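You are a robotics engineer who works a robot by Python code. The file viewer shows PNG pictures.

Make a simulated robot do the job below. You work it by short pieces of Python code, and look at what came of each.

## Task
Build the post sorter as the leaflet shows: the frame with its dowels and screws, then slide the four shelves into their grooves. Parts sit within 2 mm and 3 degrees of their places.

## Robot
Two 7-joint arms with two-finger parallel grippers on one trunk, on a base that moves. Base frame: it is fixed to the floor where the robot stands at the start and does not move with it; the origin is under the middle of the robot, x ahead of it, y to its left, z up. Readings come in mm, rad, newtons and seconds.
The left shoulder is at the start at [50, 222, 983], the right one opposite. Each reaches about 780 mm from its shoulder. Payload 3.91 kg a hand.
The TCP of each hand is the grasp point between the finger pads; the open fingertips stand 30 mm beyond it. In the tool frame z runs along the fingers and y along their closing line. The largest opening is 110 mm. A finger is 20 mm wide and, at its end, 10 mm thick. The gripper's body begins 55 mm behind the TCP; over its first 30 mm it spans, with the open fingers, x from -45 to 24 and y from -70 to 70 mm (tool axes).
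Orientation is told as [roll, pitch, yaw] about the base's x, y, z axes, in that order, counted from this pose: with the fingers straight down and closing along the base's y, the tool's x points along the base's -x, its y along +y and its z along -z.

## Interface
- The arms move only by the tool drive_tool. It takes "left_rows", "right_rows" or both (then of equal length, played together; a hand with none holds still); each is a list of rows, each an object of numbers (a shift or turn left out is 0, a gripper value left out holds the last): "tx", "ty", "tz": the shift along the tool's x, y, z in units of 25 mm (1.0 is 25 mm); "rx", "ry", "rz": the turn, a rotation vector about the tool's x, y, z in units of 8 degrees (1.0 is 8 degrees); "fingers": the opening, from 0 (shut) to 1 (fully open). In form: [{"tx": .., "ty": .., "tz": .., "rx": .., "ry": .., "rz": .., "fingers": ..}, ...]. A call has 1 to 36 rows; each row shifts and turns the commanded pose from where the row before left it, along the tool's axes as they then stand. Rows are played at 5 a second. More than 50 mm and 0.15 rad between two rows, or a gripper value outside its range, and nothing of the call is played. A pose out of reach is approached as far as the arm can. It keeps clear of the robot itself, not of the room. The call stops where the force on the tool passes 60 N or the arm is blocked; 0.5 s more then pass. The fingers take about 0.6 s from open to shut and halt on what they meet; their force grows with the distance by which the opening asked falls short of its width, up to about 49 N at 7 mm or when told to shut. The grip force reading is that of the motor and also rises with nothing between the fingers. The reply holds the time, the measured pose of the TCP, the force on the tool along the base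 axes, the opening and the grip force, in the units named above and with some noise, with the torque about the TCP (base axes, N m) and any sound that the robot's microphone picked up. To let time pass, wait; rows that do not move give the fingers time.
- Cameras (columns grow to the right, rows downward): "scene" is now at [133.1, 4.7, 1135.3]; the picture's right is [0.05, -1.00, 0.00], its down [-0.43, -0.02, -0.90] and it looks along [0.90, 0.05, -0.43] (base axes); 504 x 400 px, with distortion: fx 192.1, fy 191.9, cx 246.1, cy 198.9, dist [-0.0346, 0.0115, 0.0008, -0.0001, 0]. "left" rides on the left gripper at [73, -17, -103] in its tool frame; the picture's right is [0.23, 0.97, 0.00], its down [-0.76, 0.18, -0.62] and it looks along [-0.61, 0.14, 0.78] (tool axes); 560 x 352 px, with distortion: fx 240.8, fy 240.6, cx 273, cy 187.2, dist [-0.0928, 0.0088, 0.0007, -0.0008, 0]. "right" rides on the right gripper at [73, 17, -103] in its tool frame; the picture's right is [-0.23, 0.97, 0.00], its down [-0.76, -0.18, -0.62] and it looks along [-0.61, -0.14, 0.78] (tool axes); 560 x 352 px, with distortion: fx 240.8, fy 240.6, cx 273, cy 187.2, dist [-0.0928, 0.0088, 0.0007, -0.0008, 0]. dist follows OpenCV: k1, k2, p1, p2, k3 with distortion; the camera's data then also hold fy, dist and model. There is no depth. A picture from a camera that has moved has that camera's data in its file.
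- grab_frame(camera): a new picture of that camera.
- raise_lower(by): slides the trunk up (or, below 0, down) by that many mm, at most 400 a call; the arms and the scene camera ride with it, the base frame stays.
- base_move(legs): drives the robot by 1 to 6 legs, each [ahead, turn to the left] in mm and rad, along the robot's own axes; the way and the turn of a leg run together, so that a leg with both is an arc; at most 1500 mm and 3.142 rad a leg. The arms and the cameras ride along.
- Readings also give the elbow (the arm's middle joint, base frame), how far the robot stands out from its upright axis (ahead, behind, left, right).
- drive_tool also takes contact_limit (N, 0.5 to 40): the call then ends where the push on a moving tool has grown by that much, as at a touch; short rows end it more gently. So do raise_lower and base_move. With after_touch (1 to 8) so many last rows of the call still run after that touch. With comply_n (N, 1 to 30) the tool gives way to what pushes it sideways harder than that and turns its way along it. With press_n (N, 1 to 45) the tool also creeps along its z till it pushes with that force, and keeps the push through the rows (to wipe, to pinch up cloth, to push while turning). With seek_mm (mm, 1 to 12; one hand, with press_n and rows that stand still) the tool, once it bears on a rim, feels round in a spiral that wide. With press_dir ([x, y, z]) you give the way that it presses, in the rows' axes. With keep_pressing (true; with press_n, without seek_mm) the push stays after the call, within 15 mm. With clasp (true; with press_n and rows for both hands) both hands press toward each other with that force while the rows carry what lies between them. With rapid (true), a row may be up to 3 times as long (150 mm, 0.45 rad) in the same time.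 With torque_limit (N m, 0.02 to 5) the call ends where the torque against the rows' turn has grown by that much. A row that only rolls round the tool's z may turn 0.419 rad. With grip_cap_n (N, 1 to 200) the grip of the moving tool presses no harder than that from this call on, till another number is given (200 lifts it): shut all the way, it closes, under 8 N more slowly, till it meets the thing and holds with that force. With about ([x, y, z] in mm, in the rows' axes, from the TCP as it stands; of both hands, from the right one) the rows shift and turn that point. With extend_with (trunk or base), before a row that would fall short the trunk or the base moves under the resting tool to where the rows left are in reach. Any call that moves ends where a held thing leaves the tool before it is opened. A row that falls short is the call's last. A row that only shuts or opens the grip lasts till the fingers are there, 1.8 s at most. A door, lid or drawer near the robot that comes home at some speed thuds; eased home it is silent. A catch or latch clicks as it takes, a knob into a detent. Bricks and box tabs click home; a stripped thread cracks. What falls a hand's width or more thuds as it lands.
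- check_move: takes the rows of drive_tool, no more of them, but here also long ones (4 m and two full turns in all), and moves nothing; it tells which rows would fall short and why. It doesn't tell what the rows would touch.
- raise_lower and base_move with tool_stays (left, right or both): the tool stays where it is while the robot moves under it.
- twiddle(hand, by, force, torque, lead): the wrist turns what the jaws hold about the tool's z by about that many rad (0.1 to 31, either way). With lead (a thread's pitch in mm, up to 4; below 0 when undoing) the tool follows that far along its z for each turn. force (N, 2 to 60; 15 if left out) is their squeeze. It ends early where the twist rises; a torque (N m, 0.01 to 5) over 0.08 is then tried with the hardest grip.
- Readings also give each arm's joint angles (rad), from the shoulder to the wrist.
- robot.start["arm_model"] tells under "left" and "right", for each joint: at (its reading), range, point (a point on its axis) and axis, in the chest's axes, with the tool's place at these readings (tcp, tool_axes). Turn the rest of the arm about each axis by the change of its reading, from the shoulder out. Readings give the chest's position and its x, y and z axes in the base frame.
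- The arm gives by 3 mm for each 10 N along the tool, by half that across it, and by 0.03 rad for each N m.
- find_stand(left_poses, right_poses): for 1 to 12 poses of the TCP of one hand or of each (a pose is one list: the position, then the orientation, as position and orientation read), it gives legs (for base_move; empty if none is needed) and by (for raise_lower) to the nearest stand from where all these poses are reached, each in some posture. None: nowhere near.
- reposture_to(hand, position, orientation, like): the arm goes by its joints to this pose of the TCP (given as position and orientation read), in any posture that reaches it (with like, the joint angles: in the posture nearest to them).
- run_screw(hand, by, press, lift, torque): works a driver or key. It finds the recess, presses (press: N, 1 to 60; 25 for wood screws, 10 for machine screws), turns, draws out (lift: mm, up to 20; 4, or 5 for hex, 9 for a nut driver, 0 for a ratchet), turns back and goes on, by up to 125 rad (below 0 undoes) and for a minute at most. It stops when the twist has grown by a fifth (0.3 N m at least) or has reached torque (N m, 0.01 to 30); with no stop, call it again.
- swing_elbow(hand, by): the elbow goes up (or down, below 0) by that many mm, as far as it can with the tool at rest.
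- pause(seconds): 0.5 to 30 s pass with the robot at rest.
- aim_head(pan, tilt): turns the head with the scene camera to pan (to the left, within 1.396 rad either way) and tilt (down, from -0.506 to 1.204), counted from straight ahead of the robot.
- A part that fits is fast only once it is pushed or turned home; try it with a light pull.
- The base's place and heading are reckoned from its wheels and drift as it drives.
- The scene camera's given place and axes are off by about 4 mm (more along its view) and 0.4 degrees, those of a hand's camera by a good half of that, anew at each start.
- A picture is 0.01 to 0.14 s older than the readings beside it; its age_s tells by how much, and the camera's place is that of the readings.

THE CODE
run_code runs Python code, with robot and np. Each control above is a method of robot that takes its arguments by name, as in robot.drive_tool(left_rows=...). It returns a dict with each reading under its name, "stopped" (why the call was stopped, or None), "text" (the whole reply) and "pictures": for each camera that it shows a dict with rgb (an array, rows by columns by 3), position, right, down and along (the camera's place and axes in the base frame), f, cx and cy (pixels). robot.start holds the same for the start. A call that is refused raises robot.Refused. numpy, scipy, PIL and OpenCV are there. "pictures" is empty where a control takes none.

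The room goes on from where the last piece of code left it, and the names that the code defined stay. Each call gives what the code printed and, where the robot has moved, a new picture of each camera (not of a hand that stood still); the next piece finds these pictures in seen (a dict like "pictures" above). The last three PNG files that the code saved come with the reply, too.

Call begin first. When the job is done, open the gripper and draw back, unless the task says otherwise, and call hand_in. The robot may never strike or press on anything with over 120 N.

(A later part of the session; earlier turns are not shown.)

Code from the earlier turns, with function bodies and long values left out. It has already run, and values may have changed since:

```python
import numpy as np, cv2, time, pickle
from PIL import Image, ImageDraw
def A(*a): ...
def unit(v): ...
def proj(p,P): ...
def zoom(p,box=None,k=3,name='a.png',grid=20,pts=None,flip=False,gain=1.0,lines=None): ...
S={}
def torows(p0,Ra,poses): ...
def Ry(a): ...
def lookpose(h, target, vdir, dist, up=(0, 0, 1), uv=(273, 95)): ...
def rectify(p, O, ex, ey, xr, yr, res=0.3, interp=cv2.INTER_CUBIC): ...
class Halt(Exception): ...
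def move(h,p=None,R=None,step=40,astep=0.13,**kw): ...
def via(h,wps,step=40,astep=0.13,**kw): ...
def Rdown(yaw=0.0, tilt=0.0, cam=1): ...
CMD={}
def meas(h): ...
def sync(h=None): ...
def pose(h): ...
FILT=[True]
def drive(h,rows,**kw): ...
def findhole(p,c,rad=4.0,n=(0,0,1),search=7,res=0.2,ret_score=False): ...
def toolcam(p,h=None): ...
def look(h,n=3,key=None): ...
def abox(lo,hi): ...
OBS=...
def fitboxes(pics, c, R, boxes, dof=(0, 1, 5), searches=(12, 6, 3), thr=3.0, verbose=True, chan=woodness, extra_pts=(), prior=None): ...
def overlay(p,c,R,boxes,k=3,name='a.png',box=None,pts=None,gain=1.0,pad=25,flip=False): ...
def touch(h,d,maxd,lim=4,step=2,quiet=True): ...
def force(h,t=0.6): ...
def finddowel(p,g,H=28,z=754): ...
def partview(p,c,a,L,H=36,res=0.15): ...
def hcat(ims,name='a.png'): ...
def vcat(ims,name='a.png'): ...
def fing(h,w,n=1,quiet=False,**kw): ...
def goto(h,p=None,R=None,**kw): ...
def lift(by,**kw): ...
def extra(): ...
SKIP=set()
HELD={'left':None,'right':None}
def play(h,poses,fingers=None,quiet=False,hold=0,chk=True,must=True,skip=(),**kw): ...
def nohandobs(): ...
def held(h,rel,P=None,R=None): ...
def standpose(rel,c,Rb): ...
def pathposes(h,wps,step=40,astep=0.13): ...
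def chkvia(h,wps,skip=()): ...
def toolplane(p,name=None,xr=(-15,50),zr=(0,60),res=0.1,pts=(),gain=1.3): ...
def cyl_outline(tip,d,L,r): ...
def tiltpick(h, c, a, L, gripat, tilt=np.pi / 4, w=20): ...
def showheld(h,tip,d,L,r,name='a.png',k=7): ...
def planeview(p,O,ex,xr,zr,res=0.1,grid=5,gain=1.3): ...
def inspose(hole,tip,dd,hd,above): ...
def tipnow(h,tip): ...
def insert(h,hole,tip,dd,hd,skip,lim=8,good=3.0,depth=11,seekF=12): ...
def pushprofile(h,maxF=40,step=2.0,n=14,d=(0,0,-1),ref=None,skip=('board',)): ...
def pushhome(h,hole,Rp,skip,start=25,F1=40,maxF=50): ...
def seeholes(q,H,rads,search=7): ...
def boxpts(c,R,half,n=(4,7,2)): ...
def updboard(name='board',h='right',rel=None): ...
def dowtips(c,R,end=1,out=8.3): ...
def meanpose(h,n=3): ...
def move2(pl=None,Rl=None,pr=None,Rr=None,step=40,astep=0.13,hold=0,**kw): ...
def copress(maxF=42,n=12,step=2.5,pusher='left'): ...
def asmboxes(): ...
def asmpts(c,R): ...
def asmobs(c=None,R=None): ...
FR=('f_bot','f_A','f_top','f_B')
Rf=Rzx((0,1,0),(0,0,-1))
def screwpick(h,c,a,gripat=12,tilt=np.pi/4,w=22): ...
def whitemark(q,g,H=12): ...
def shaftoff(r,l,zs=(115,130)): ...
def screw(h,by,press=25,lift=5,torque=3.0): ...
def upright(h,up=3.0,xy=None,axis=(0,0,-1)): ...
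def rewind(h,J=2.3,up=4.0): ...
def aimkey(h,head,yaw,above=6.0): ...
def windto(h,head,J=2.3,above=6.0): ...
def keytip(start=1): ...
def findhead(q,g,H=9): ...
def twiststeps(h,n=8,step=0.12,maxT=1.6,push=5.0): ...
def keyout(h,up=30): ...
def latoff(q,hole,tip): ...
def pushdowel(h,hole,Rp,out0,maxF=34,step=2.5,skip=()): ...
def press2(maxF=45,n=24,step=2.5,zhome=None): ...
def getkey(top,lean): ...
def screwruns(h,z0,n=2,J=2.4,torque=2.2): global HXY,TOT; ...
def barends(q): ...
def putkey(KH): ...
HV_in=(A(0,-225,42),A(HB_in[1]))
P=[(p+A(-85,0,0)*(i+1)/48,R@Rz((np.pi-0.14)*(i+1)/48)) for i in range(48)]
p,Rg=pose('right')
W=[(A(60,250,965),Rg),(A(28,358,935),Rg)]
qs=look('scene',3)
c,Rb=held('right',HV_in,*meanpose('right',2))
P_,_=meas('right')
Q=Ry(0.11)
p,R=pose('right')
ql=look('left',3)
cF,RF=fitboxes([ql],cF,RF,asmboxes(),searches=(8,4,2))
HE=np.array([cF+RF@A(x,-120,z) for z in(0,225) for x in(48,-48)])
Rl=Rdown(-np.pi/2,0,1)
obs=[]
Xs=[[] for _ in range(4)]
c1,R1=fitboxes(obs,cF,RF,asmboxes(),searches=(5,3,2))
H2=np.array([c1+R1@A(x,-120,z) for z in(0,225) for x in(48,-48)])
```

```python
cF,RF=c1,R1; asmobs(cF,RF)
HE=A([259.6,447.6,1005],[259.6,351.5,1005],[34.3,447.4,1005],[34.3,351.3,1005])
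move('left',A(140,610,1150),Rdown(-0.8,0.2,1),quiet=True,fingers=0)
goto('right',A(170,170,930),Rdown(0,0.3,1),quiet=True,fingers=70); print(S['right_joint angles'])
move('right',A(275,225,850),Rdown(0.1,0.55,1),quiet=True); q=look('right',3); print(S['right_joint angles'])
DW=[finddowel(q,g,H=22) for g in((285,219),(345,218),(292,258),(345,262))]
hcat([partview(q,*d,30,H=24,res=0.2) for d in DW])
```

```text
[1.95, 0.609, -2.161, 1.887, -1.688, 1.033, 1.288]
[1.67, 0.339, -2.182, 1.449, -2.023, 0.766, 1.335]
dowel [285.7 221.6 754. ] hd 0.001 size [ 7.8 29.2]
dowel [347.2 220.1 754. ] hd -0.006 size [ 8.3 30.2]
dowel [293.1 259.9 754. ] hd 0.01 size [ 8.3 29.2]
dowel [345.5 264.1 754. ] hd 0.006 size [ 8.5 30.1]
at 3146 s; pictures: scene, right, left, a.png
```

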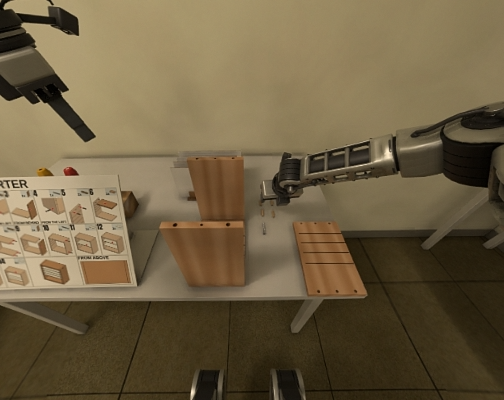

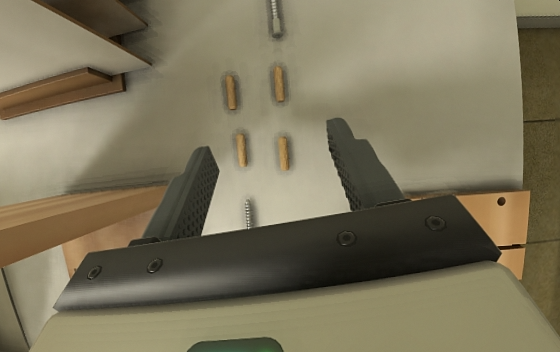

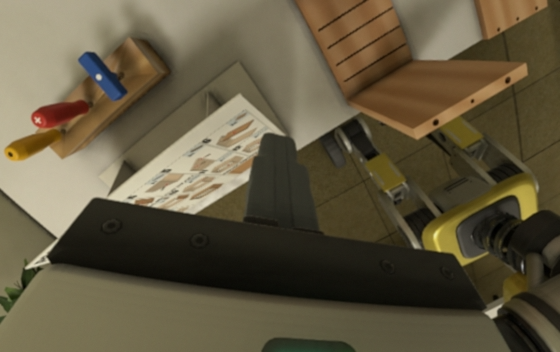

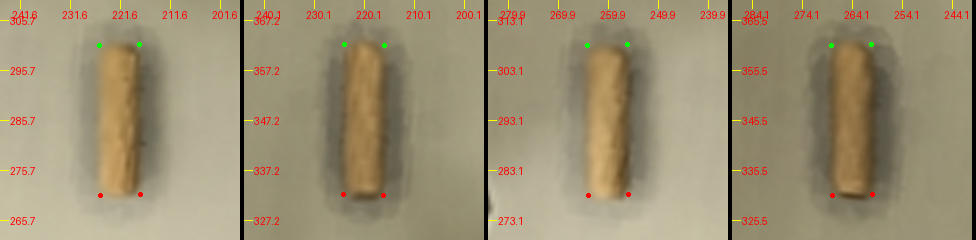

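```python
src='''
def getdowel(h,c,a,da=0.0):
    a=a+da; R2=Rdown(a,np.pi/4,1); X=c-A(np.cos(a),np.sin(a),0)*9; X[2]=750; p=X-R2@A(-10,0,30)
    goto(h,p+A(-10,0,60),R2,quiet=True,fingers=21,skip=('table',))
    SKIP.add('table')
    try:
        move(h,p+A(0,0,25),R2,quiet=True)
        cc=X+A(np.cos(a),np.sin(a),0)*9; cc[2]=754
        tip,dd=tiltpick(h,cc,a,30,6)
    finally: SKIP.discard('table')
    return tip,dd
def tipy(q,tip,dd):
    tc=toolcam(q); O=tip-dd*4; im=rectify(tc,O,(0,1,0),dd,(-8,8.01),(-3,1),0.1).astype(float); w=((im[...,0]-im[...,2])/(im.sum(2)+60)).mean(0)
    lo=min(w[:10].mean(),w[-10:].mean()); m=np.clip((w-lo)/(w.max()-lo)-0.35,0,0.3); y=float((m*np.linspace(-8,8,len(w))).sum()/m.sum())+O[1]
    print('tip y',round(y,2),'width',round(m.sum()/3,1)); return y
'''
open('lib24.py','a').write(src); exec(src)
tip,dd=getdowel('right',*DW[0])
q=showheld('right',tip,dd,30,4,k=6); tipy(q,tip,dd)
```

```text
touch [264.2 221.6 778.1] F [-0.1  0.7  0.8] T [ 0.009  0.011 -0.01 ]
R p [264.2 221.5 778.2] o [0.   0.79 3.14] F [ 0.1 -0.6  0.2] T [0.019 0.012 0.   ] w 6.2 g 37.6 
tip in tool [ 8.4  0.  43. ] dir [0.704 0.    0.71 ]
tip y -0.61 width 7.3
at 3155 s; pictures: scene, right, a.png
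```

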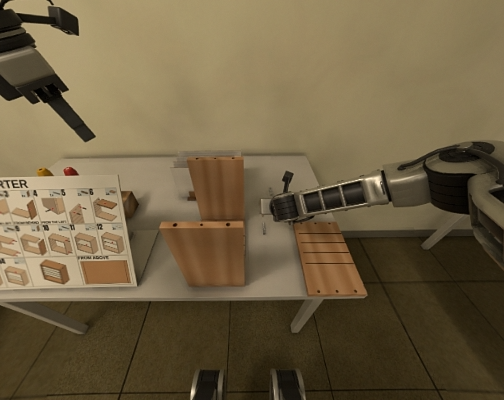

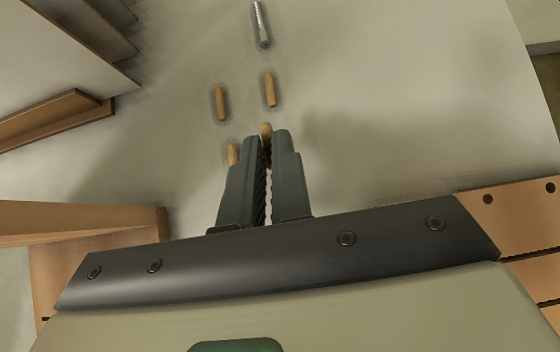

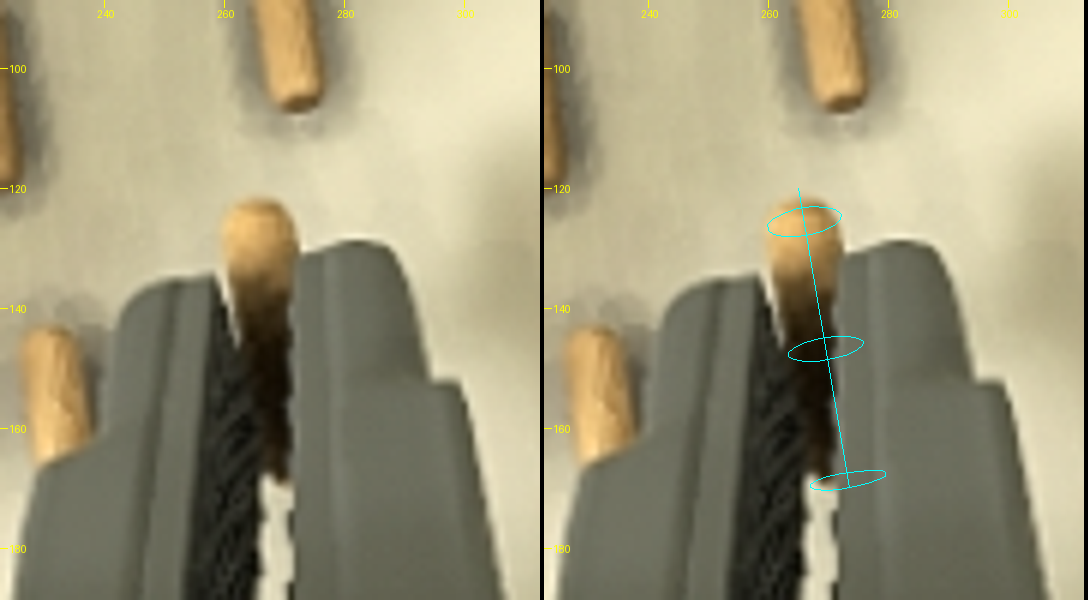

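```python
src='''
def overhole(h,hole,tip,dd,hd,rad=4.0):
    d=A(np.cos(hd),np.sin(hd),0); Rv0=Rdown(hd,0.12,-1)
    goto(h,hole+d*38+A(0,0,88),Rv0,quiet=True); q=look(h,3); X=findhole(q,hole,rad,search=5); print('hole seen',None if X is None else X.round(1),S[h+'_joint angles'])
    if X is not None: hole=0.7*X+0.3*hole
    pI,RI=inspose(hole,tip,dd,hd,22); goto(h,pI,RI,quiet=True)
    pI,RI=inspose(hole,tip,dd,hd,4); move(h,pI,RI,step=8,quiet=True,skip=FR)
    for i in range(3):
        q=look(h,2); t=q['P']+q['R']@tip; o=latoff(q,hole,tip); ea=(hole-t)@d
        y=unit(q['R'][:,1]*A(1,1,0)); el=(hole-t)@y if o is None else o[0]
        print('  lateral',round(el,1),'along',round(ea,1),None if o is None else round(o[1],1))
        if (abs(el)<0.8 and abs(ea)<1.0) or i==2: break
        p,R=pose(h); move(h,p+0.75*(y*el+d*ea),quiet=True,skip=FR)
    m=proj(q,hole).astype(int); zoom(q,(m[0]-40,m[1]-25,m[0]+40,m[1]+45),k=8,flip=True,pts=proj(q,np.array([hole,t])),gain=1.2)
    return hole
'''
open('lib24.py','a').write(src); exec(src)
tip=tip+dd*0.5; tip[1]=-0.1
via('right',[(A(230,200,900),Rdown(0,0.5,1)),(A(200,220,1100),Rdown(0.3,0.2,1))],quiet=True); print(S['right_joint angles'])
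goto('right',A(210,300,1110),Rdown(1.0,0.12,-1),quiet=True); print(S['right_joint angles'])
hA=overhole('right',HE[0],tip,dd,1.0)
```

```text
[2.07, 0.461, -1.815, 1.499, -1.251, 1.445, 0.688]
[2.161, 0.127, -2.037, 1.138, -0.864, 1.401, 2.988]
Traceback (most recent call last):
  File "code259", line 21, in <module>
    hA=overhole('right',HE[0],tip,dd,1.0)
Halt: right hand would fall short: row 3, 4, 5 (row 3: joint 2 at its end (1 is at the shoulder); short by 11.0 mm and 0.0 rad; no clear posture reaches the last pose from here; it does with the base 200.0 mm ahead and 0.0 to the left; with extend_with the robot looks for a place from which the rows are in reach)
at 3161 s; pictures: scene, right
```

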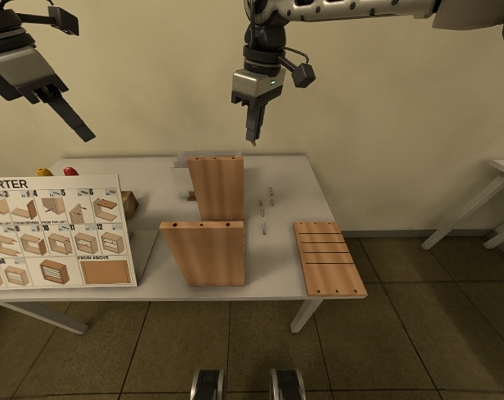

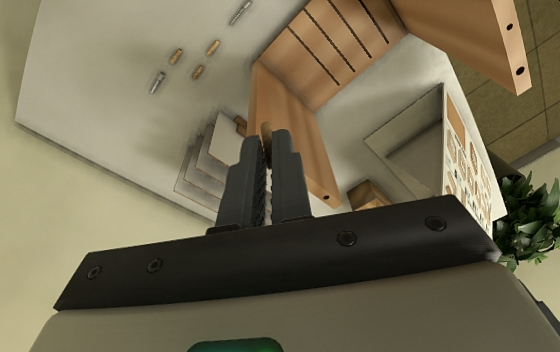

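```python
s=open('lib24.py').read(); j=s.rindex('def overhole'); src=s[j:].replace('Rdown(hd,0.12,-1)','Rdown(hd,tv,-1)').replace('hole+d*38+A(0,0,88)','hole+d*((73*np.cos(tv)+103*np.sin(tv))-(75+103*np.cos(tv)-73*np.sin(tv))*np.tan(tv+0.2))+A(0,0,75)').replace('rad=4.0)','rad=4.0,tv=0.45)')
open('lib24.py','a').write('\n'+src); exec(src)
goto('right',A(215,320,1110),Rdown(1.25,0.4,-1),quiet=True); print(S['right_joint angles'])
hA=overhole('right',HE[0],tip,dd,1.25,tv=0.5); print(S['right_joint angles'])
```

```text
[2.093, 0.265, -1.922, 1.269, -0.885, 1.175, 2.758]
hole seen [ 259.3  447.1 1005. ] [1.892, -0.188, -1.869, 0.66, -0.871, 1.161, 2.655]
  lateral -1.1 along -0.4 7.7
  lateral -1.2 along -0.4 7.7
  lateral 2.9 along 0.1 0.8
[1.824, 0.145, -1.862, 1.178, -0.934, 0.703, 2.704]
at 3169 s; pictures: scene, right, a.png
```

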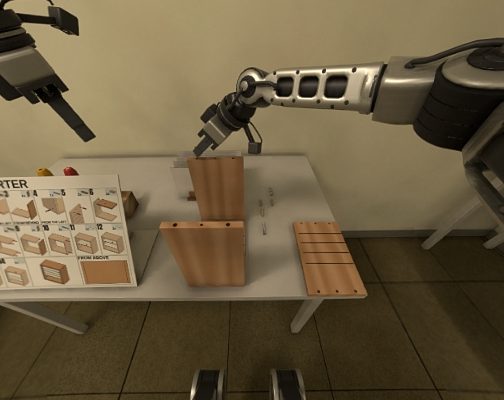

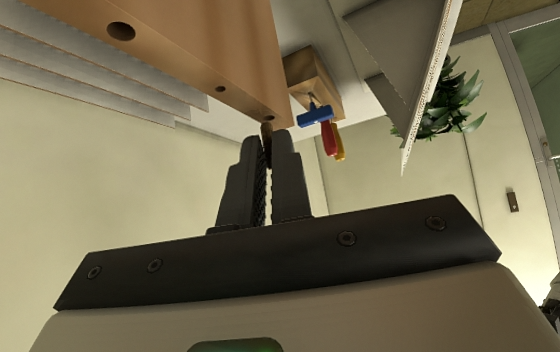

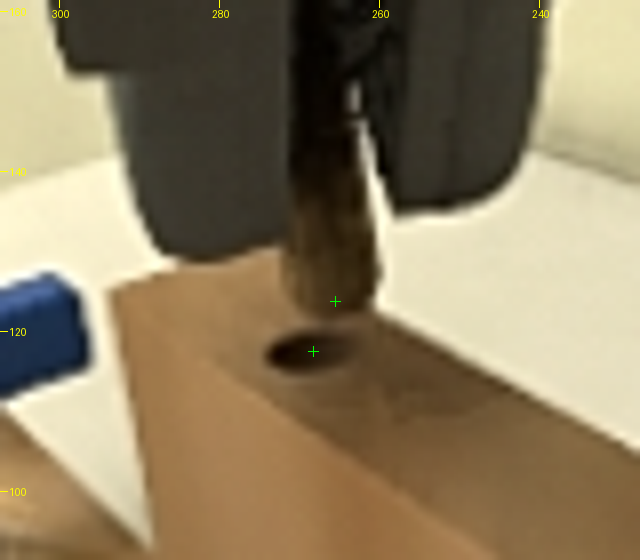

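```python
src='''
def centre(h,hole,tip,hd,n=4):
    d=A(np.cos(hd),np.sin(hd),0)
    for i in range(n):
        q=look(h,2); t=q['P']+q['R']@tip; o=latoff(q,hole,tip); ea=(hole-t)@d
        y=unit(q['R'][:,1]*A(1,1,0)); el=(hole-t)@y
        if o is not None and abs(o[1]-ea)<3.5 and abs(o[0]-el)<1.6: el=0.35*el+0.65*o[0]
        print('  lateral',round(el,1),'along',round(ea,1),None if o is None else (round(o[0],1),round(o[1],1)))
        if (abs(el)<0.8 and abs(ea)<1.0) or i==n-1: break
        p,R=pose(h); move(h,p+0.75*(y*el+d*ea),quiet=True,skip=FR)
    m=proj(q,hole).astype(int); return zoom(q,(m[0]-40,m[1]-25,m[0]+40,m[1]+45),k=6,flip=True,pts=proj(q,np.array([hole,t])),gain=1.2,name=None)
def overhole(h,hole,tip,dd,hd,rad=4.0,tv=0.45):
    d=A(np.cos(hd),np.sin(hd),0); Rv0=Rdown(hd,tv,-1)
    goto(h,hole+d*((73*np.cos(tv)+103*np.sin(tv))-(75+103*np.cos(tv)-73*np.sin(tv))*np.tan(tv+0.2))+A(0,0,78),Rv0,quiet=True); q=look(h,3); X=findhole(q,hole,rad,search=5); print('hole seen',None if X is None else X.round(1),S[h+'_joint angles'])
    if X is not None and np.linalg.norm(X-hole)<3.5: hole=0.6*X+0.4*hole
    pI,RI=inspose(hole,tip,dd,hd,22); goto(h,pI,RI,quiet=True)
    pI,RI=inspose(hole,tip,dd,hd,4); move(h,pI,RI,step=8,quiet=True,skip=FR)
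    return hole,centre(h,hole,tip,hd)
def pressin(h,hole,tip,im=None,lim=10,maxd=14):
    touch(h,(0,0,-1),maxd,lim,step=1.5); F,T=force(h); t=tipnow(h,tip); dep=hole[2]-t[2]; print('tip',t.round(1),'depth',round(dep,1),'F',F)
    q=look(h,2); m=proj(q,hole).astype(int); b=zoom(q,(m[0]-40,m[1]-25,m[0]+40,m[1]+45),k=6,flip=True,pts=proj(q,np.array([hole])),gain=1.2,name=None)
    hcat([b] if im is None else [im,b]); return dep
'''
open('lib24.py','a').write(src); exec(src)
im=centre('right',hA,tip,1.25); dep=pressin('right',hA,tip,im)
```

```text
lateral 2.7 along 0.1 (np.float64(2.8), np.float64(0.7))
  lateral 0.6 along -0.2 (np.float64(-1.1), np.float64(7.7))
NO TOUCH None [ 252.2  425.6 1036.4] F [-0.2  0.9  9.5] T [ 0.133 -0.027  0.04 ]
tip [260.3 449.  999.6] depth 5.4 F [ 0.4 -0.4  9.9]
at 3174 s; pictures: scene, right, a.png
```

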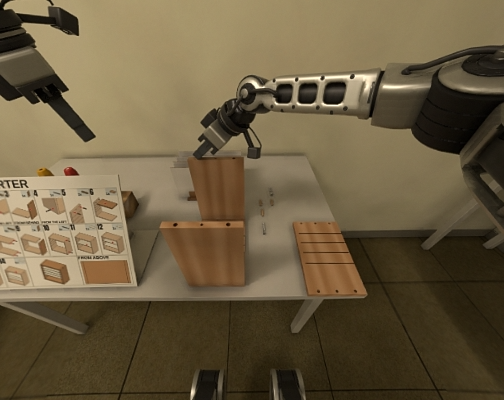

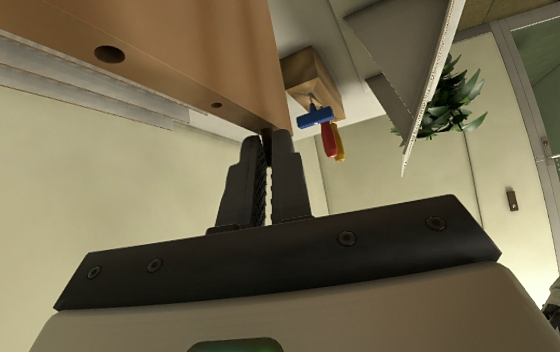

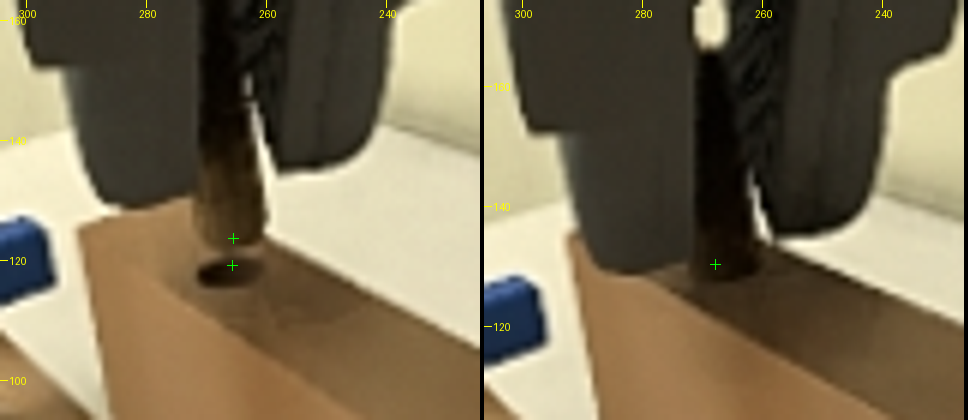

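```python
src='''
def letgo(h):
    fing(h,24,3,quiet=True); p,R=pose(h); move(h,p+A(0,0,15),step=5,quiet=True,skip=FR); move(h,p+A(0,0,60),quiet=True,skip=FR)
def nextdowel(k,hd,da=0.0):
    p,R=pose('right'); move('right',A(min(max(p[0],120),215),250,1115),Rdown(hd,0.35,-1),quiet=True)
    goto('right',A(200,210,1090),Rdown(0.3,0.2,1),quiet=True); print(S['right_joint angles'])
    c,a=DW[k]; move('right',A(c[0]-45,215,900),Rdown(0.1,0.55,1),quiet=True,fingers=50); move('right',A(c[0]-28,min(c[1],235),845),Rdown(0.1+da/2,0.7,1),quiet=True,fingers=60)
    q=look('right',3); c2,a2=finddowel(q,c,H=22)
    if np.linalg.norm(c2-c)>4 or abs(a2-a)>0.1: raise Halt('dowel not where expected')
    tip,dd=getdowel('right',c2,a2,da); q=showheld('right',tip,dd,30,4,k=5,name='b.png'); tip=tip+dd*0.5; tip[1]=-0.1
    if not 5<S['right_grip_width']<8: raise Halt('no dowel')
    via('right',[(A(230,200,900),Rdown(0,0.5,1)),(A(200,220,1100),Rdown(0.3,0.2,1))],quiet=True)
    goto('right',A(190,260,1115),Rdown(1.25,0.35,-1),quiet=True); print(S['right_joint angles'])
    return tip,dd
'''
open('lib24.py','a').write(src); exec(src)
letgo('right'); OBS['d0']=abox(HE[0]+A(-5,-5,0),HE[0]+A(5,5,26))
tip,dd=nextdowel(1,1.25)
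hB,im=overhole('right',HE[1],tip,dd,1.25); hcat([im])
```

```text
[2.044, 0.499, -1.81, 1.532, -1.288, 1.433, 0.684]
dowel [346.3 219.2 754. ] hd -0.004 size [ 8.1 29.5]
touch [322.9 219.3 779.3] F [-0.2 -0.   0.7] T [ 0.031 -0.007  0.   ]
R p [324.3 221.  778. ] o [0.    0.783 3.137] F [-0.   0.4 -0.3] T [-0.032  0.017  0.   ] w 6.3 g 37.2 
tip in tool [ 8.8  0.  43.1] dir [0.708 0.    0.706]
[2.129, 0.464, -1.897, 1.471, -0.956, 1.244, 2.789]
hole seen [ 258.6  350.6 1005. ] [1.93, 0.112, -1.85, 0.99, -0.949, 1.168, 2.679]
  lateral -0.8 along -0.8 (np.float64(-0.8), np.float64(-2.2))
  lateral 0.3 along 0.0 (np.float64(0.3), np.float64(-0.6))
at 3207 s; pictures: scene, right, b.png, a.png
```

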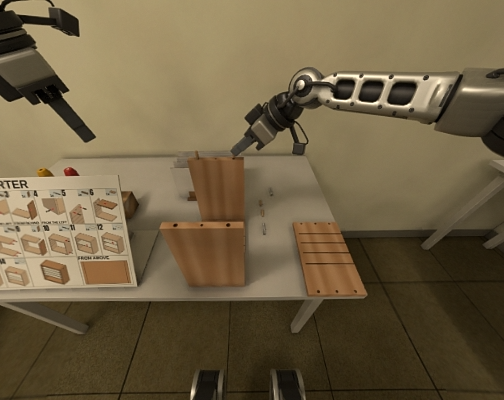

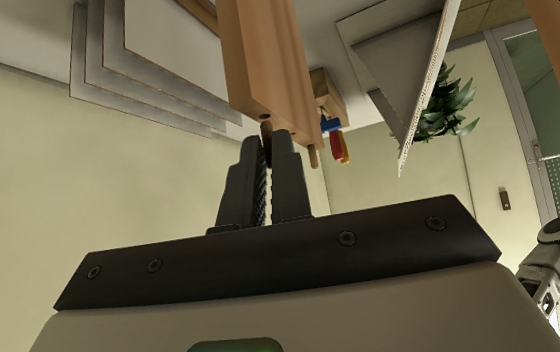

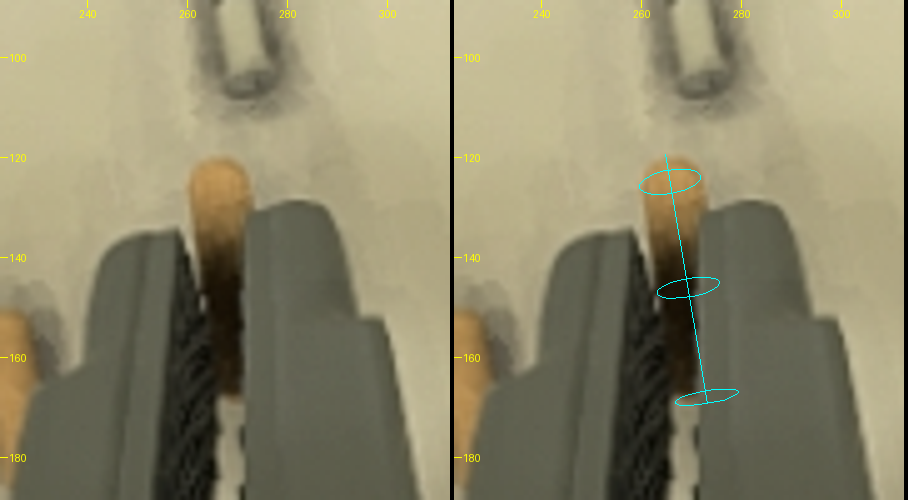

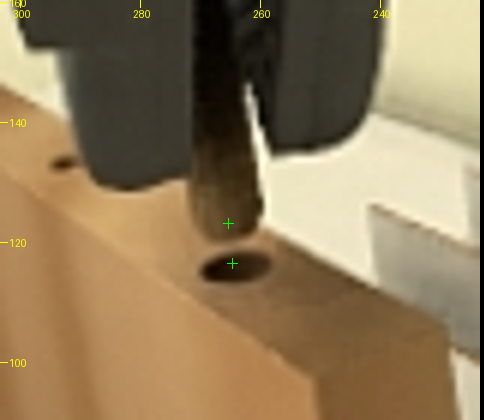

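```python
dep=pressin('right',hB,tip,im)
Image.open('a.png').save('c.png')
if dep>4:
    letgo('right'); OBS['d1']=abox(HE[1]+A(-5,-5,0),HE[1]+A(5,5,26))
    tip,dd=nextdowel(2,1.25,0.15)
    hC,im=overhole('right',HE[2],tip,dd,1.25); hcat([im]); print(S['right_joint angles'])
```

```text
touch [ 250.7  327.4 1042. ] F [-0.4  0.9  3.1] T [ 0.061 -0.004  0.   ]
tip [ 258.6  350.6 1004.9] depth 0.1 F [-0.3  0.8  3.1]
at 3210 s; pictures: scene, right, a.png, c.png
```

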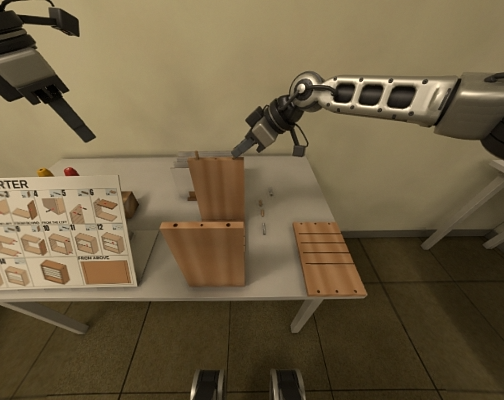

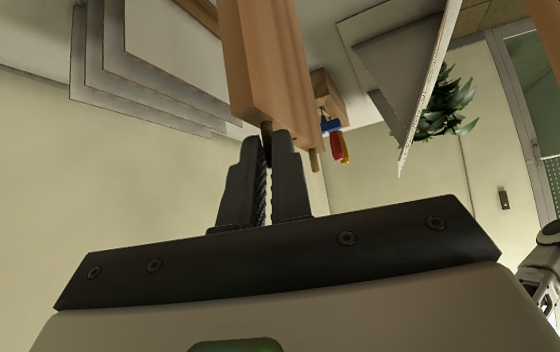

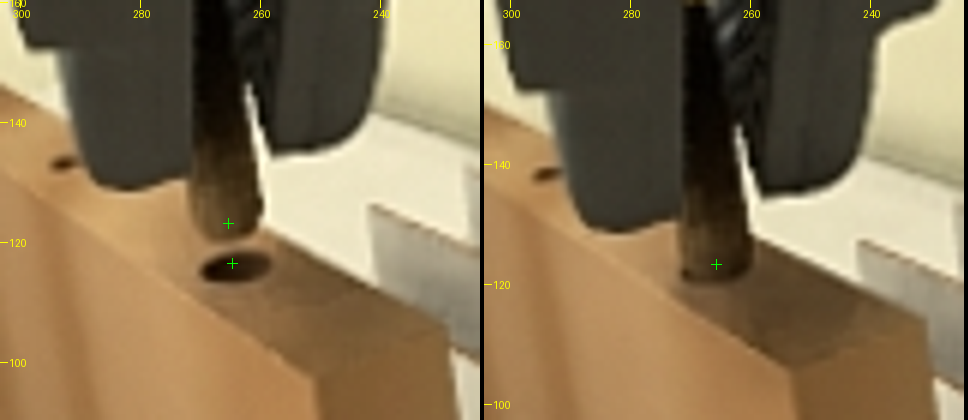

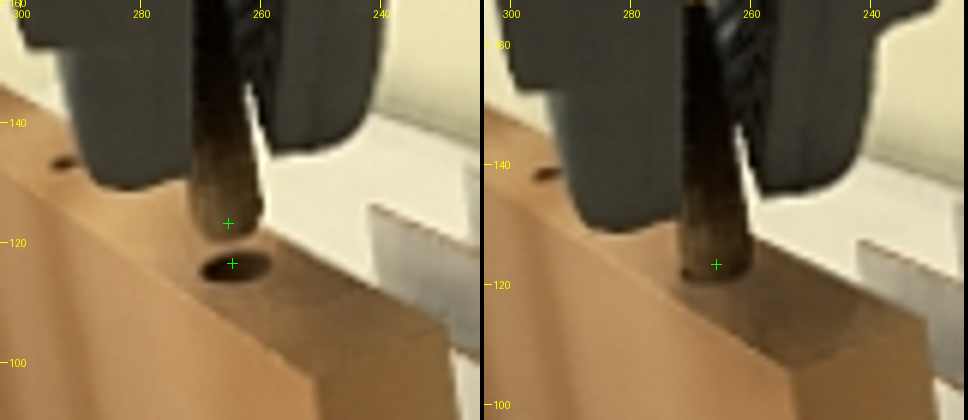

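```python
src='''
def retry(h,hole,tip,hd,offs=((1.5,0),(-1.5,0),(0,1.3),(0,-1.3),(2.8,0),(-2.8,0))):
    d=A(np.cos(hd),np.sin(hd),0); y=np.cross((0,0,1),d)
    for a,b in offs:
        P,Rm=meanpose(h,1); CMD[h][0]=P; t=P+Rm@tip; p,R=pose(h)
        move(h,p+A(0,0,hole[2]+3-t[2]),quiet=True,skip=FR)
        for j in range(2):
            P,Rm=meanpose(h,2); e=(hole+a*d+b*y-(P+Rm@tip))*A(1,1,0)
            if np.linalg.norm(e)<0.7: break
            p,R=pose(h); move(h,p+e*0.85,quiet=True,skip=FR)
        touch(h,(0,0,-1),13,10,step=1.5); t=tipnow(h,tip); dep=hole[2]-t[2]; print((a,b),'tip',t.round(1),'depth',round(dep,1))
        if dep>2.8: return dep
    return dep
'''
open('lib24.py','a').write(src); exec(src)
dep=retry('right',hB,tip,1.25)
q=look('right',2); m=proj(q,hB).astype(int); zoom(q,(m[0]-40,m[1]-25,m[0]+40,m[1]+45),k=6,flip=True,gain=1.2)
```

```text
NO TOUCH None [ 251.9  329.6 1036.5] F [1.2 0.4 8.5] T [ 0.198 -0.07  -0.07 ]
(1.5, 0) tip [260.  352.9 999.6] depth 5.4
at 3217 s; pictures: scene, right, a.png
```

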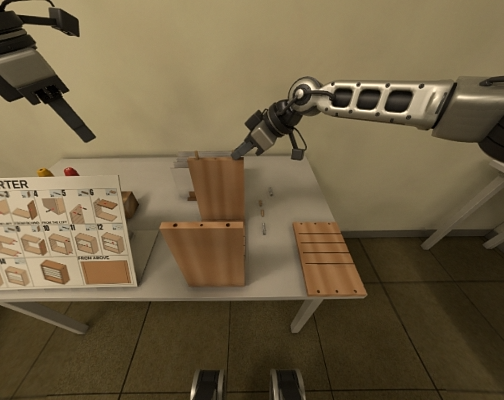

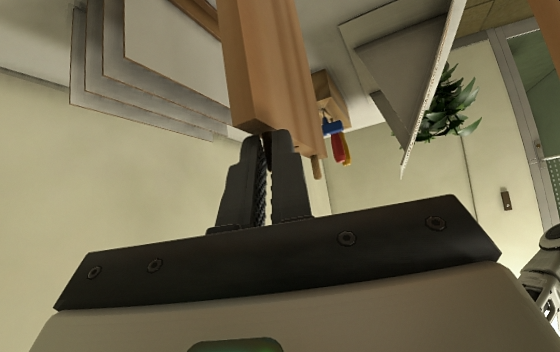

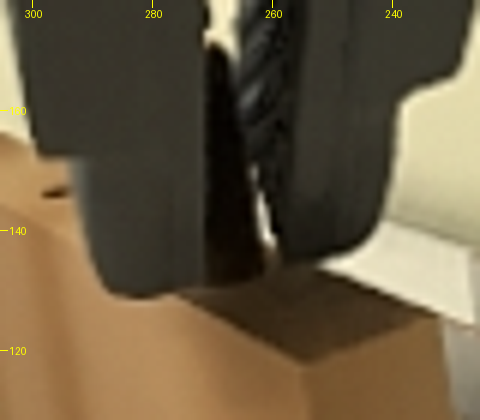

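```python
letgo('right'); OBS['d1']=abox(HE[1]+A(-5,-5,0),HE[1]+A(5,5,26))
tip,dd=nextdowel(2,1.25,0.15); tip=tip+1.5*A(0.707,0,-0.707)
hC,im=overhole('right',HE[2],tip,dd,1.25); print(S['right_joint angles'])
dep=pressin('right',hC,tip,im)
```

```text
[2.007, 0.503, -1.758, 1.522, -1.323, 1.468, 0.688]
dowel [292.8 258.4 754. ] hd 0.014 size [ 8.1 29.5]
touch [271.4 253.7 778.5] F [-0.2 -0.1  0.6] T [-0.031  0.007 -0.02 ]
R p [271.5 254.4 777.7] o [ 0.005  0.788 -2.975] F [-0.2 -0.1  0.1] T [ 0.032 -0.017  0.01 ] w 6.2 g 38.6 
tip in tool [10.3  0.  44.5] dir [0.708 0.    0.706]
[2.058, 0.485, -1.808, 1.482, -1.038, 1.279, 2.829]
hole seen [  35.5  447.5 1005. ] [2.592, -0.098, -2.157, 1.773, -0.408, 0.572, 3.028]
  lateral -0.0 along 0.4 (np.float64(0.2), np.float64(-1.3))
[2.567, 0.009, -2.299, 2.145, -0.297, -0.077, 2.798]
NO TOUCH None [  28.   426.9 1037. ] F [ 0.9 -2.9  7. ] T [ 0.075 -0.043 -0.02 ]
tip [ 35.3 448.8 997.5] depth 7.5 F [ 1.6 -2.3  5.8]
at 3255 s; pictures: scene, right, b.png, a.png
```

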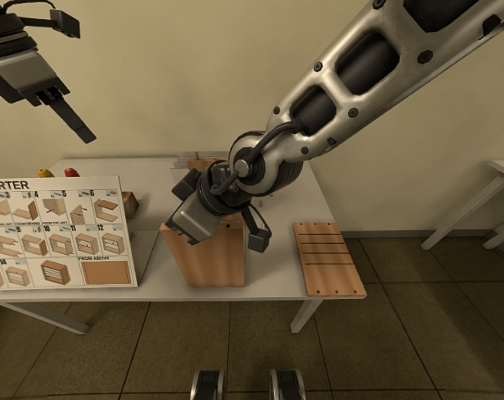

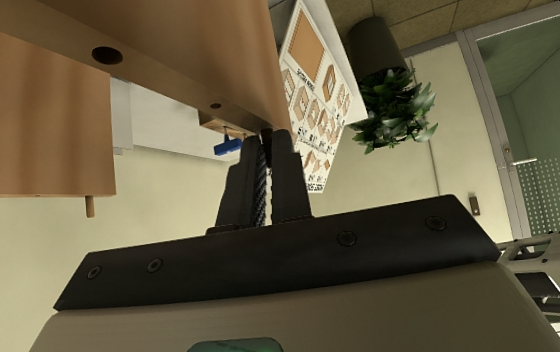

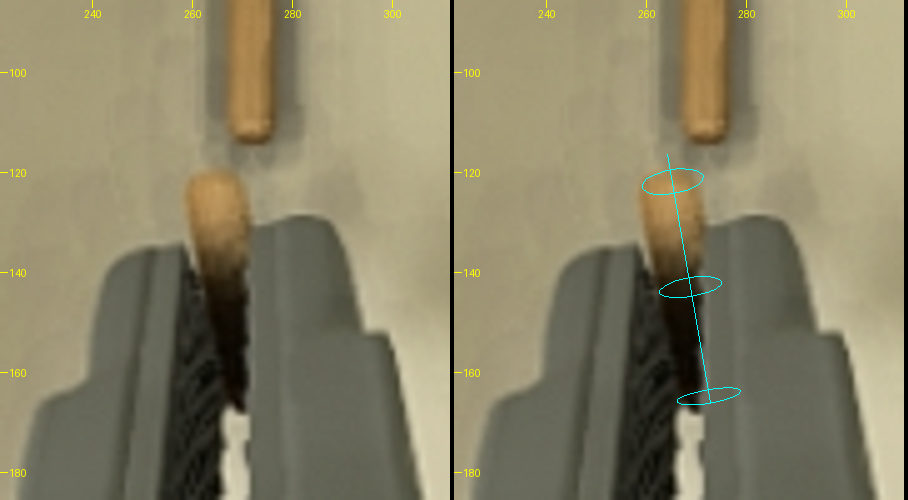

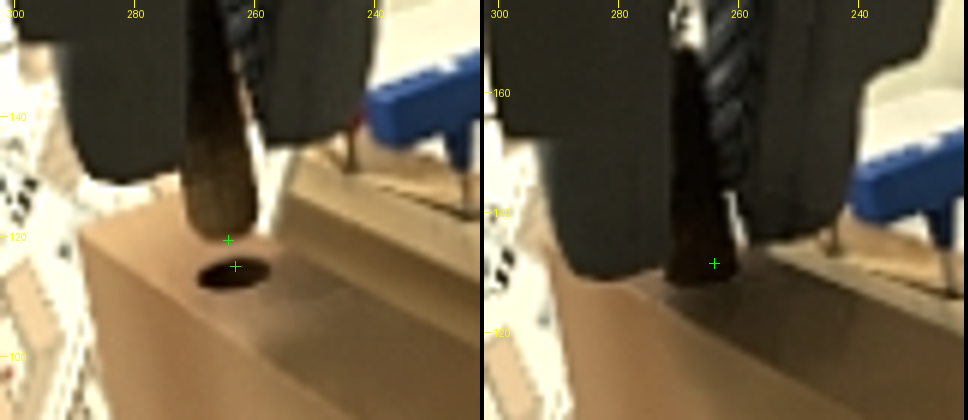

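```python
letgo('right'); OBS['d2']=abox(HE[2]+A(-5,-5,0),HE[2]+A(5,5,26))
tip,dd=nextdowel(3,1.25,0.15); tip=tip+1.5*A(0.707,0,-0.707)
hD,im=overhole('right',HE[3],tip,dd,1.45); print(S['right_joint angles'])
dep=pressin('right',hD,tip,im)
```

```text
[2.199, 0.443, -2.054, 1.532, -1.117, 1.274, 0.628]
dowel [345.1 262.7 754. ] hd 0.005 size [ 8.2 29.7]
touch [322.3 260.3 777.5] F [ 0.  -0.4  1.5] T [ 0.053 -0.025  0.02 ]
R p [323.  260.3 778.9] o [ 0.     0.79  -2.985] F [-0.   0.1  0.4] T [-0.001  0.01   0.   ] w 6.5 g 37.6 
tip in tool [ 9.   0.  43.5] dir [0.705 0.    0.709]
[2.182, 0.445, -1.976, 1.466, -0.89, 1.204, 2.763]
hole seen [  33.6  351.6 1005. ] [2.407, 0.321, -2.049, 1.993, -0.789, 0.735, 2.976]
  lateral 0.9 along 1.2 (np.float64(1.1), np.float64(0.7))
  lateral -0.1 along -0.3 (np.float64(-0.0), np.float64(-1.3))
[2.356, 0.548, -2.26, 2.25, -0.833, 0.267, 2.773]
NO TOUCH None [  30.8  328.8 1036.2] F [-0.8  0.1  6.9] T [ 0.114 -0.039  0.04 ]
tip [ 33.8 352.  998.7] depth 6.3 F [-0.1 -2.   6. ]
at 3292 s; pictures: scene, right, b.png, a.png
```

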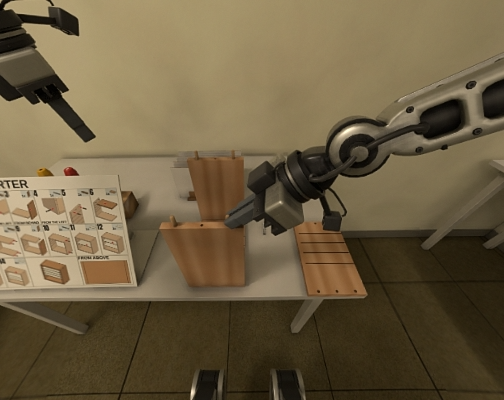

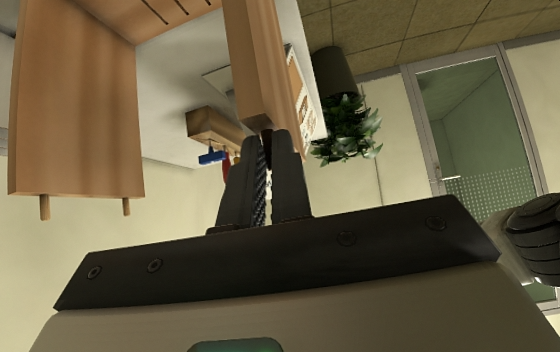

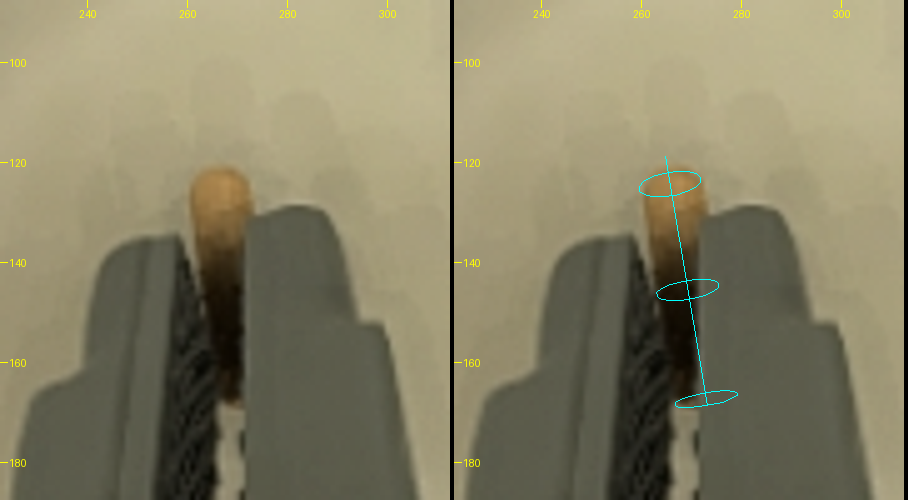

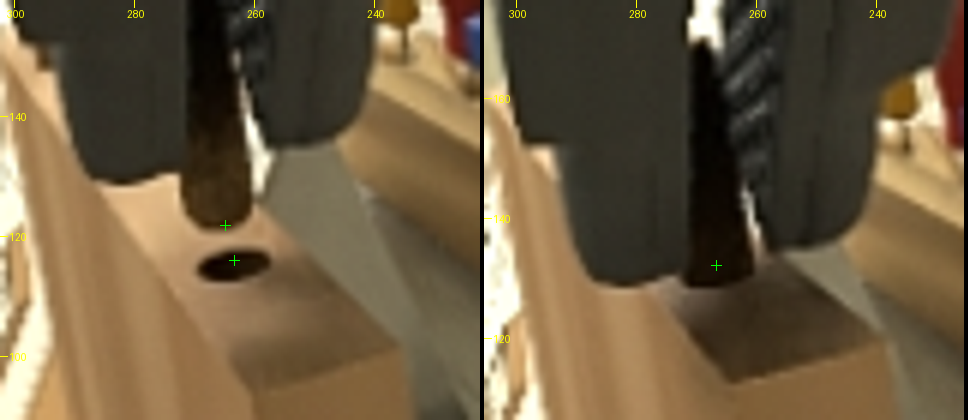

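```python
letgo('right'); OBS['d3']=abox(HE[3]+A(-5,-5,0),HE[3]+A(5,5,26))
move('right',A(120,170,1080),Rdown(1.3,0.5,-1),quiet=True)
src='''
def pushdeep(h,hole,Rp,out0=25,maxF=43,skip=()):
    move(h,A(hole)+A(0,0,30+out0+7),Rp,step=12,quiet=True,skip=skip)
    P,_=meanpose(h,2); e=(hole-P)*A(1,1,0)
    if np.linalg.norm(e)>1.5: move(h,pose(h)[0]+e,quiet=True,skip=skip)
    if not touch(h,(0,0,-1),14,4): raise Halt('no dowel')
    FILT[0]=False; L=[]
    for i in range(24):
        F=S[h+'_ft_force']; st=np.clip((maxF+1-F[2])*0.33,1.0,4.0); lat=np.clip(F*A(1,1,0)*0.09,-0.6,0.6)
        p,R=pose(h); drive(h,torows(p,R,[(p+lat+A(0,0,-st),R)])+[{},{}]); F=S[h+'_ft_force']; L.append((round(float(F[2]),1),round(float(S[h+'_position'][2]-30-hole[2]),1)))
        if F[2]>maxF-1 or S['stopped']: break
    print(L,F); r=drive(h,[{}]*10,press_n=45); print('  pressed',S[h+'_position'],S[h+'_ft_force'],'out',round(S[h+'_position'][2]-30-hole[2],1),r['stopped']); extra()
    CMD[h]=[A(hole[0],hole[1],S[h+'_position'][2]-max(S[h+'_ft_force'][2],0)*0.33),Rp,1]
    p,R=pose(h); move(h,A(p[0],p[1],hole[2]+30+out0+15),step=8,quiet=True,skip=skip); FILT[0]=True; sync(h)
'''
open('lib24.py','a').write(src); exec(src)
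SK=FR+('d0','d1','d2','d3'); Rp=Rdown(-0.8,0,1)
goto('left',HE[0]+A(0,0,85),Rp,fingers=0,quiet=True); print(S['left_joint angles'])
pushdeep('left',HE[0],Rp,skip=SK)
move('left',HE[1]+A(0,0,75),Rp,quiet=True); print(S['left_joint angles'])
pushdeep('left',HE[1],Rp,skip=SK)
```

```text
[1.829, 0.297, -1.555, 0.953, -1.421, 1.784, -0.119]
touch [ 261.3  448.  1057.6] F [-0.1  1.   1.8] T [ 0.019  0.012 -0.02 ]
[(7.7, 22.1), (11.5, 21.3), (17.0, 18.9), (20.0, 17.4), (24.1, 17.3), (27.5, 16.6), (32.0, 12.4), (30.1, 11.8), (36.5, 8.7), (41.5, 9.4), (42.9, 9.3)] [-0.1 -2.9 42.9]
  pressed [ 259.3  441.5 1041.8] [ 1.1 -2.1 46.2] out 6.8 None
[1.799, 0.021, -1.55, 0.737, -1.436, 1.756, -0.065]
touch [ 260.7  351.3 1057.2] F [-0.1  1.3  0. ] T [ 0.033 -0.027 -0.01 ]
[(8.4, 22.0), (10.6, 23.5), (14.6, 21.3), (19.9, 19.0), (21.6, 17.1), (25.8, 15.2), (31.0, 13.2), (33.8, 12.5), (36.9, 11.9), (39.5, 11.5), (41.0, 8.9), (42.3, 8.4)] [-1.1  2.5 42.3]
  pressed [ 257.1  350.3 1042.4] [-1.2  2.7 45.5] out 7.4 None
at 3335 s; pictures: scene, right, left
```

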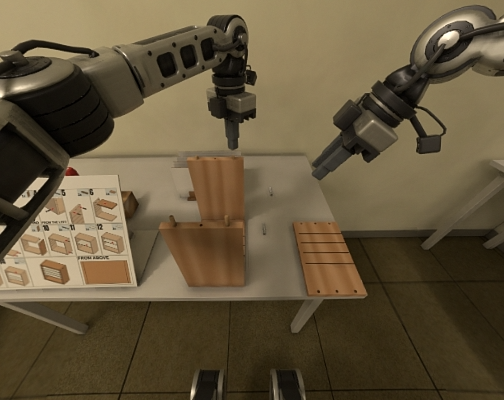

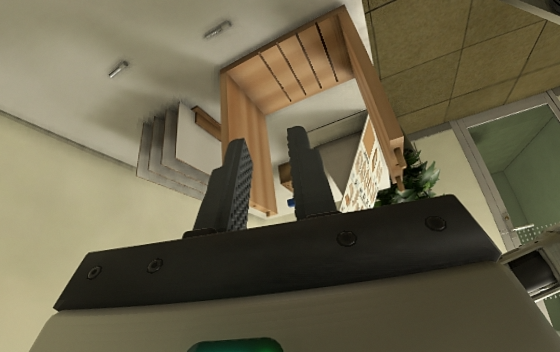

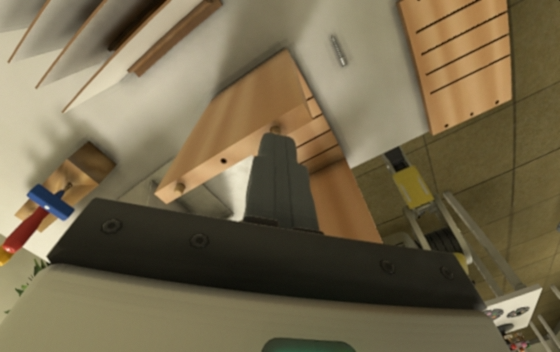

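```python
move('left',HE[3]+A(0,0,80),Rp,quiet=True); print(S['left_joint angles'])
pushdeep('left',HE[3],Rp,out0=26,skip=SK)
move('left',HE[2]+A(0,0,75),Rp,quiet=True)
pushdeep('left',HE[2],Rp,out0=26,skip=SK)
for k in range(4): OBS['d%d'%k]=abox(HE[k]+A(-5,-5,0),HE[k]+A(5,5,10))
move('left',A(150,500,1120),Rdown(-np.pi/2,0,1),fingers=100,quiet=True); ql=look('left',3)
qr=look('right',3)
cF,RF=fitboxes([ql,qr],cF,RF,asmboxes(),searches=(6,3,2)); asmobs(cF,RF); HE=np.array([cF+RF@A(x,-120,z) for z in(0,225) for x in(48,-48)]); print(HE.round(1))
P,R=lookpose('right',A(147,400,1010),(0,1,-0.12),330,up=(0,0,1),uv=(273,80)); print(P)
goto('right',P,R,fingers=110); q=look('right',4)
ims=[]
for k in range(4):
    m=proj(q,HE[k]+A(0,0,4)).astype(int); ims.append(zoom(q,(m[0]-12,m[1]-12,m[0]+12,m[1]+12),k=11,flip=True,pts=proj(q,np.array([HE[k],HE[k]+A(0,0,8.3)])),gain=1.2,name=None))
hcat(ims)
```

```text
[1.855, 0.384, -1.414, 1.929, -1.234, 1.719, 0.796]
touch [  35.2  352.9 1058.5] F [-0.1 -0.  -0.7] T [-0.043  0.026  0.04 ]
[(8.1, 24.4), (12.8, 21.3), (17.1, 18.6), (22.2, 18.8), (26.4, 16.1), (30.6, 14.8), (33.0, 11.1), (38.5, 10.5), (41.7, 8.4), (0.0, 9.0)] [-0.2 -0.1  0. ]
  pressed [  36.   348.6 1043.1] [-1.2 -2.3 44.4] out 8.1 None
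touch [  35.6  445.4 1058.8] F [ 0.6 -0.5  0.1] T [0.039 0.014 0.01 ]
[(7.2, 23.0), (13.9, 19.9), (17.2, 18.2), (21.7, 16.5), (28.4, 14.0), (32.4, 13.3), (39.6, 11.2), (38.7, 11.3), (42.6, 9.7)] [ 1.6 -0.9 42.6]
  pressed [  36.1  445.9 1043.5] [-0.8  1.3 44.4] out 8.5 None
fit [258.  400.5 885. ] rot [-1.571 -0.     1.57 ] n 141 med 0.18 sd [0.07 0.09 0.06]
[[ 258.   448.5 1005. ]
 [ 257.9  352.5 1005. ]
 [  33.   448.7 1005. ]
 [  32.9  352.7 1005. ]]
[ 146.915  195.569 1081.632]
R p [ 145.5  194.8 1082.7] o [-0.534 -1.135  2.142] F [ 0.6 -0.  -0.6] T [-0.019 -0.012  0.02 ] w 109.9 g 0.1
at 3373 s; hardest force stop 73 N; pictures: scene, right, left, a.png
```

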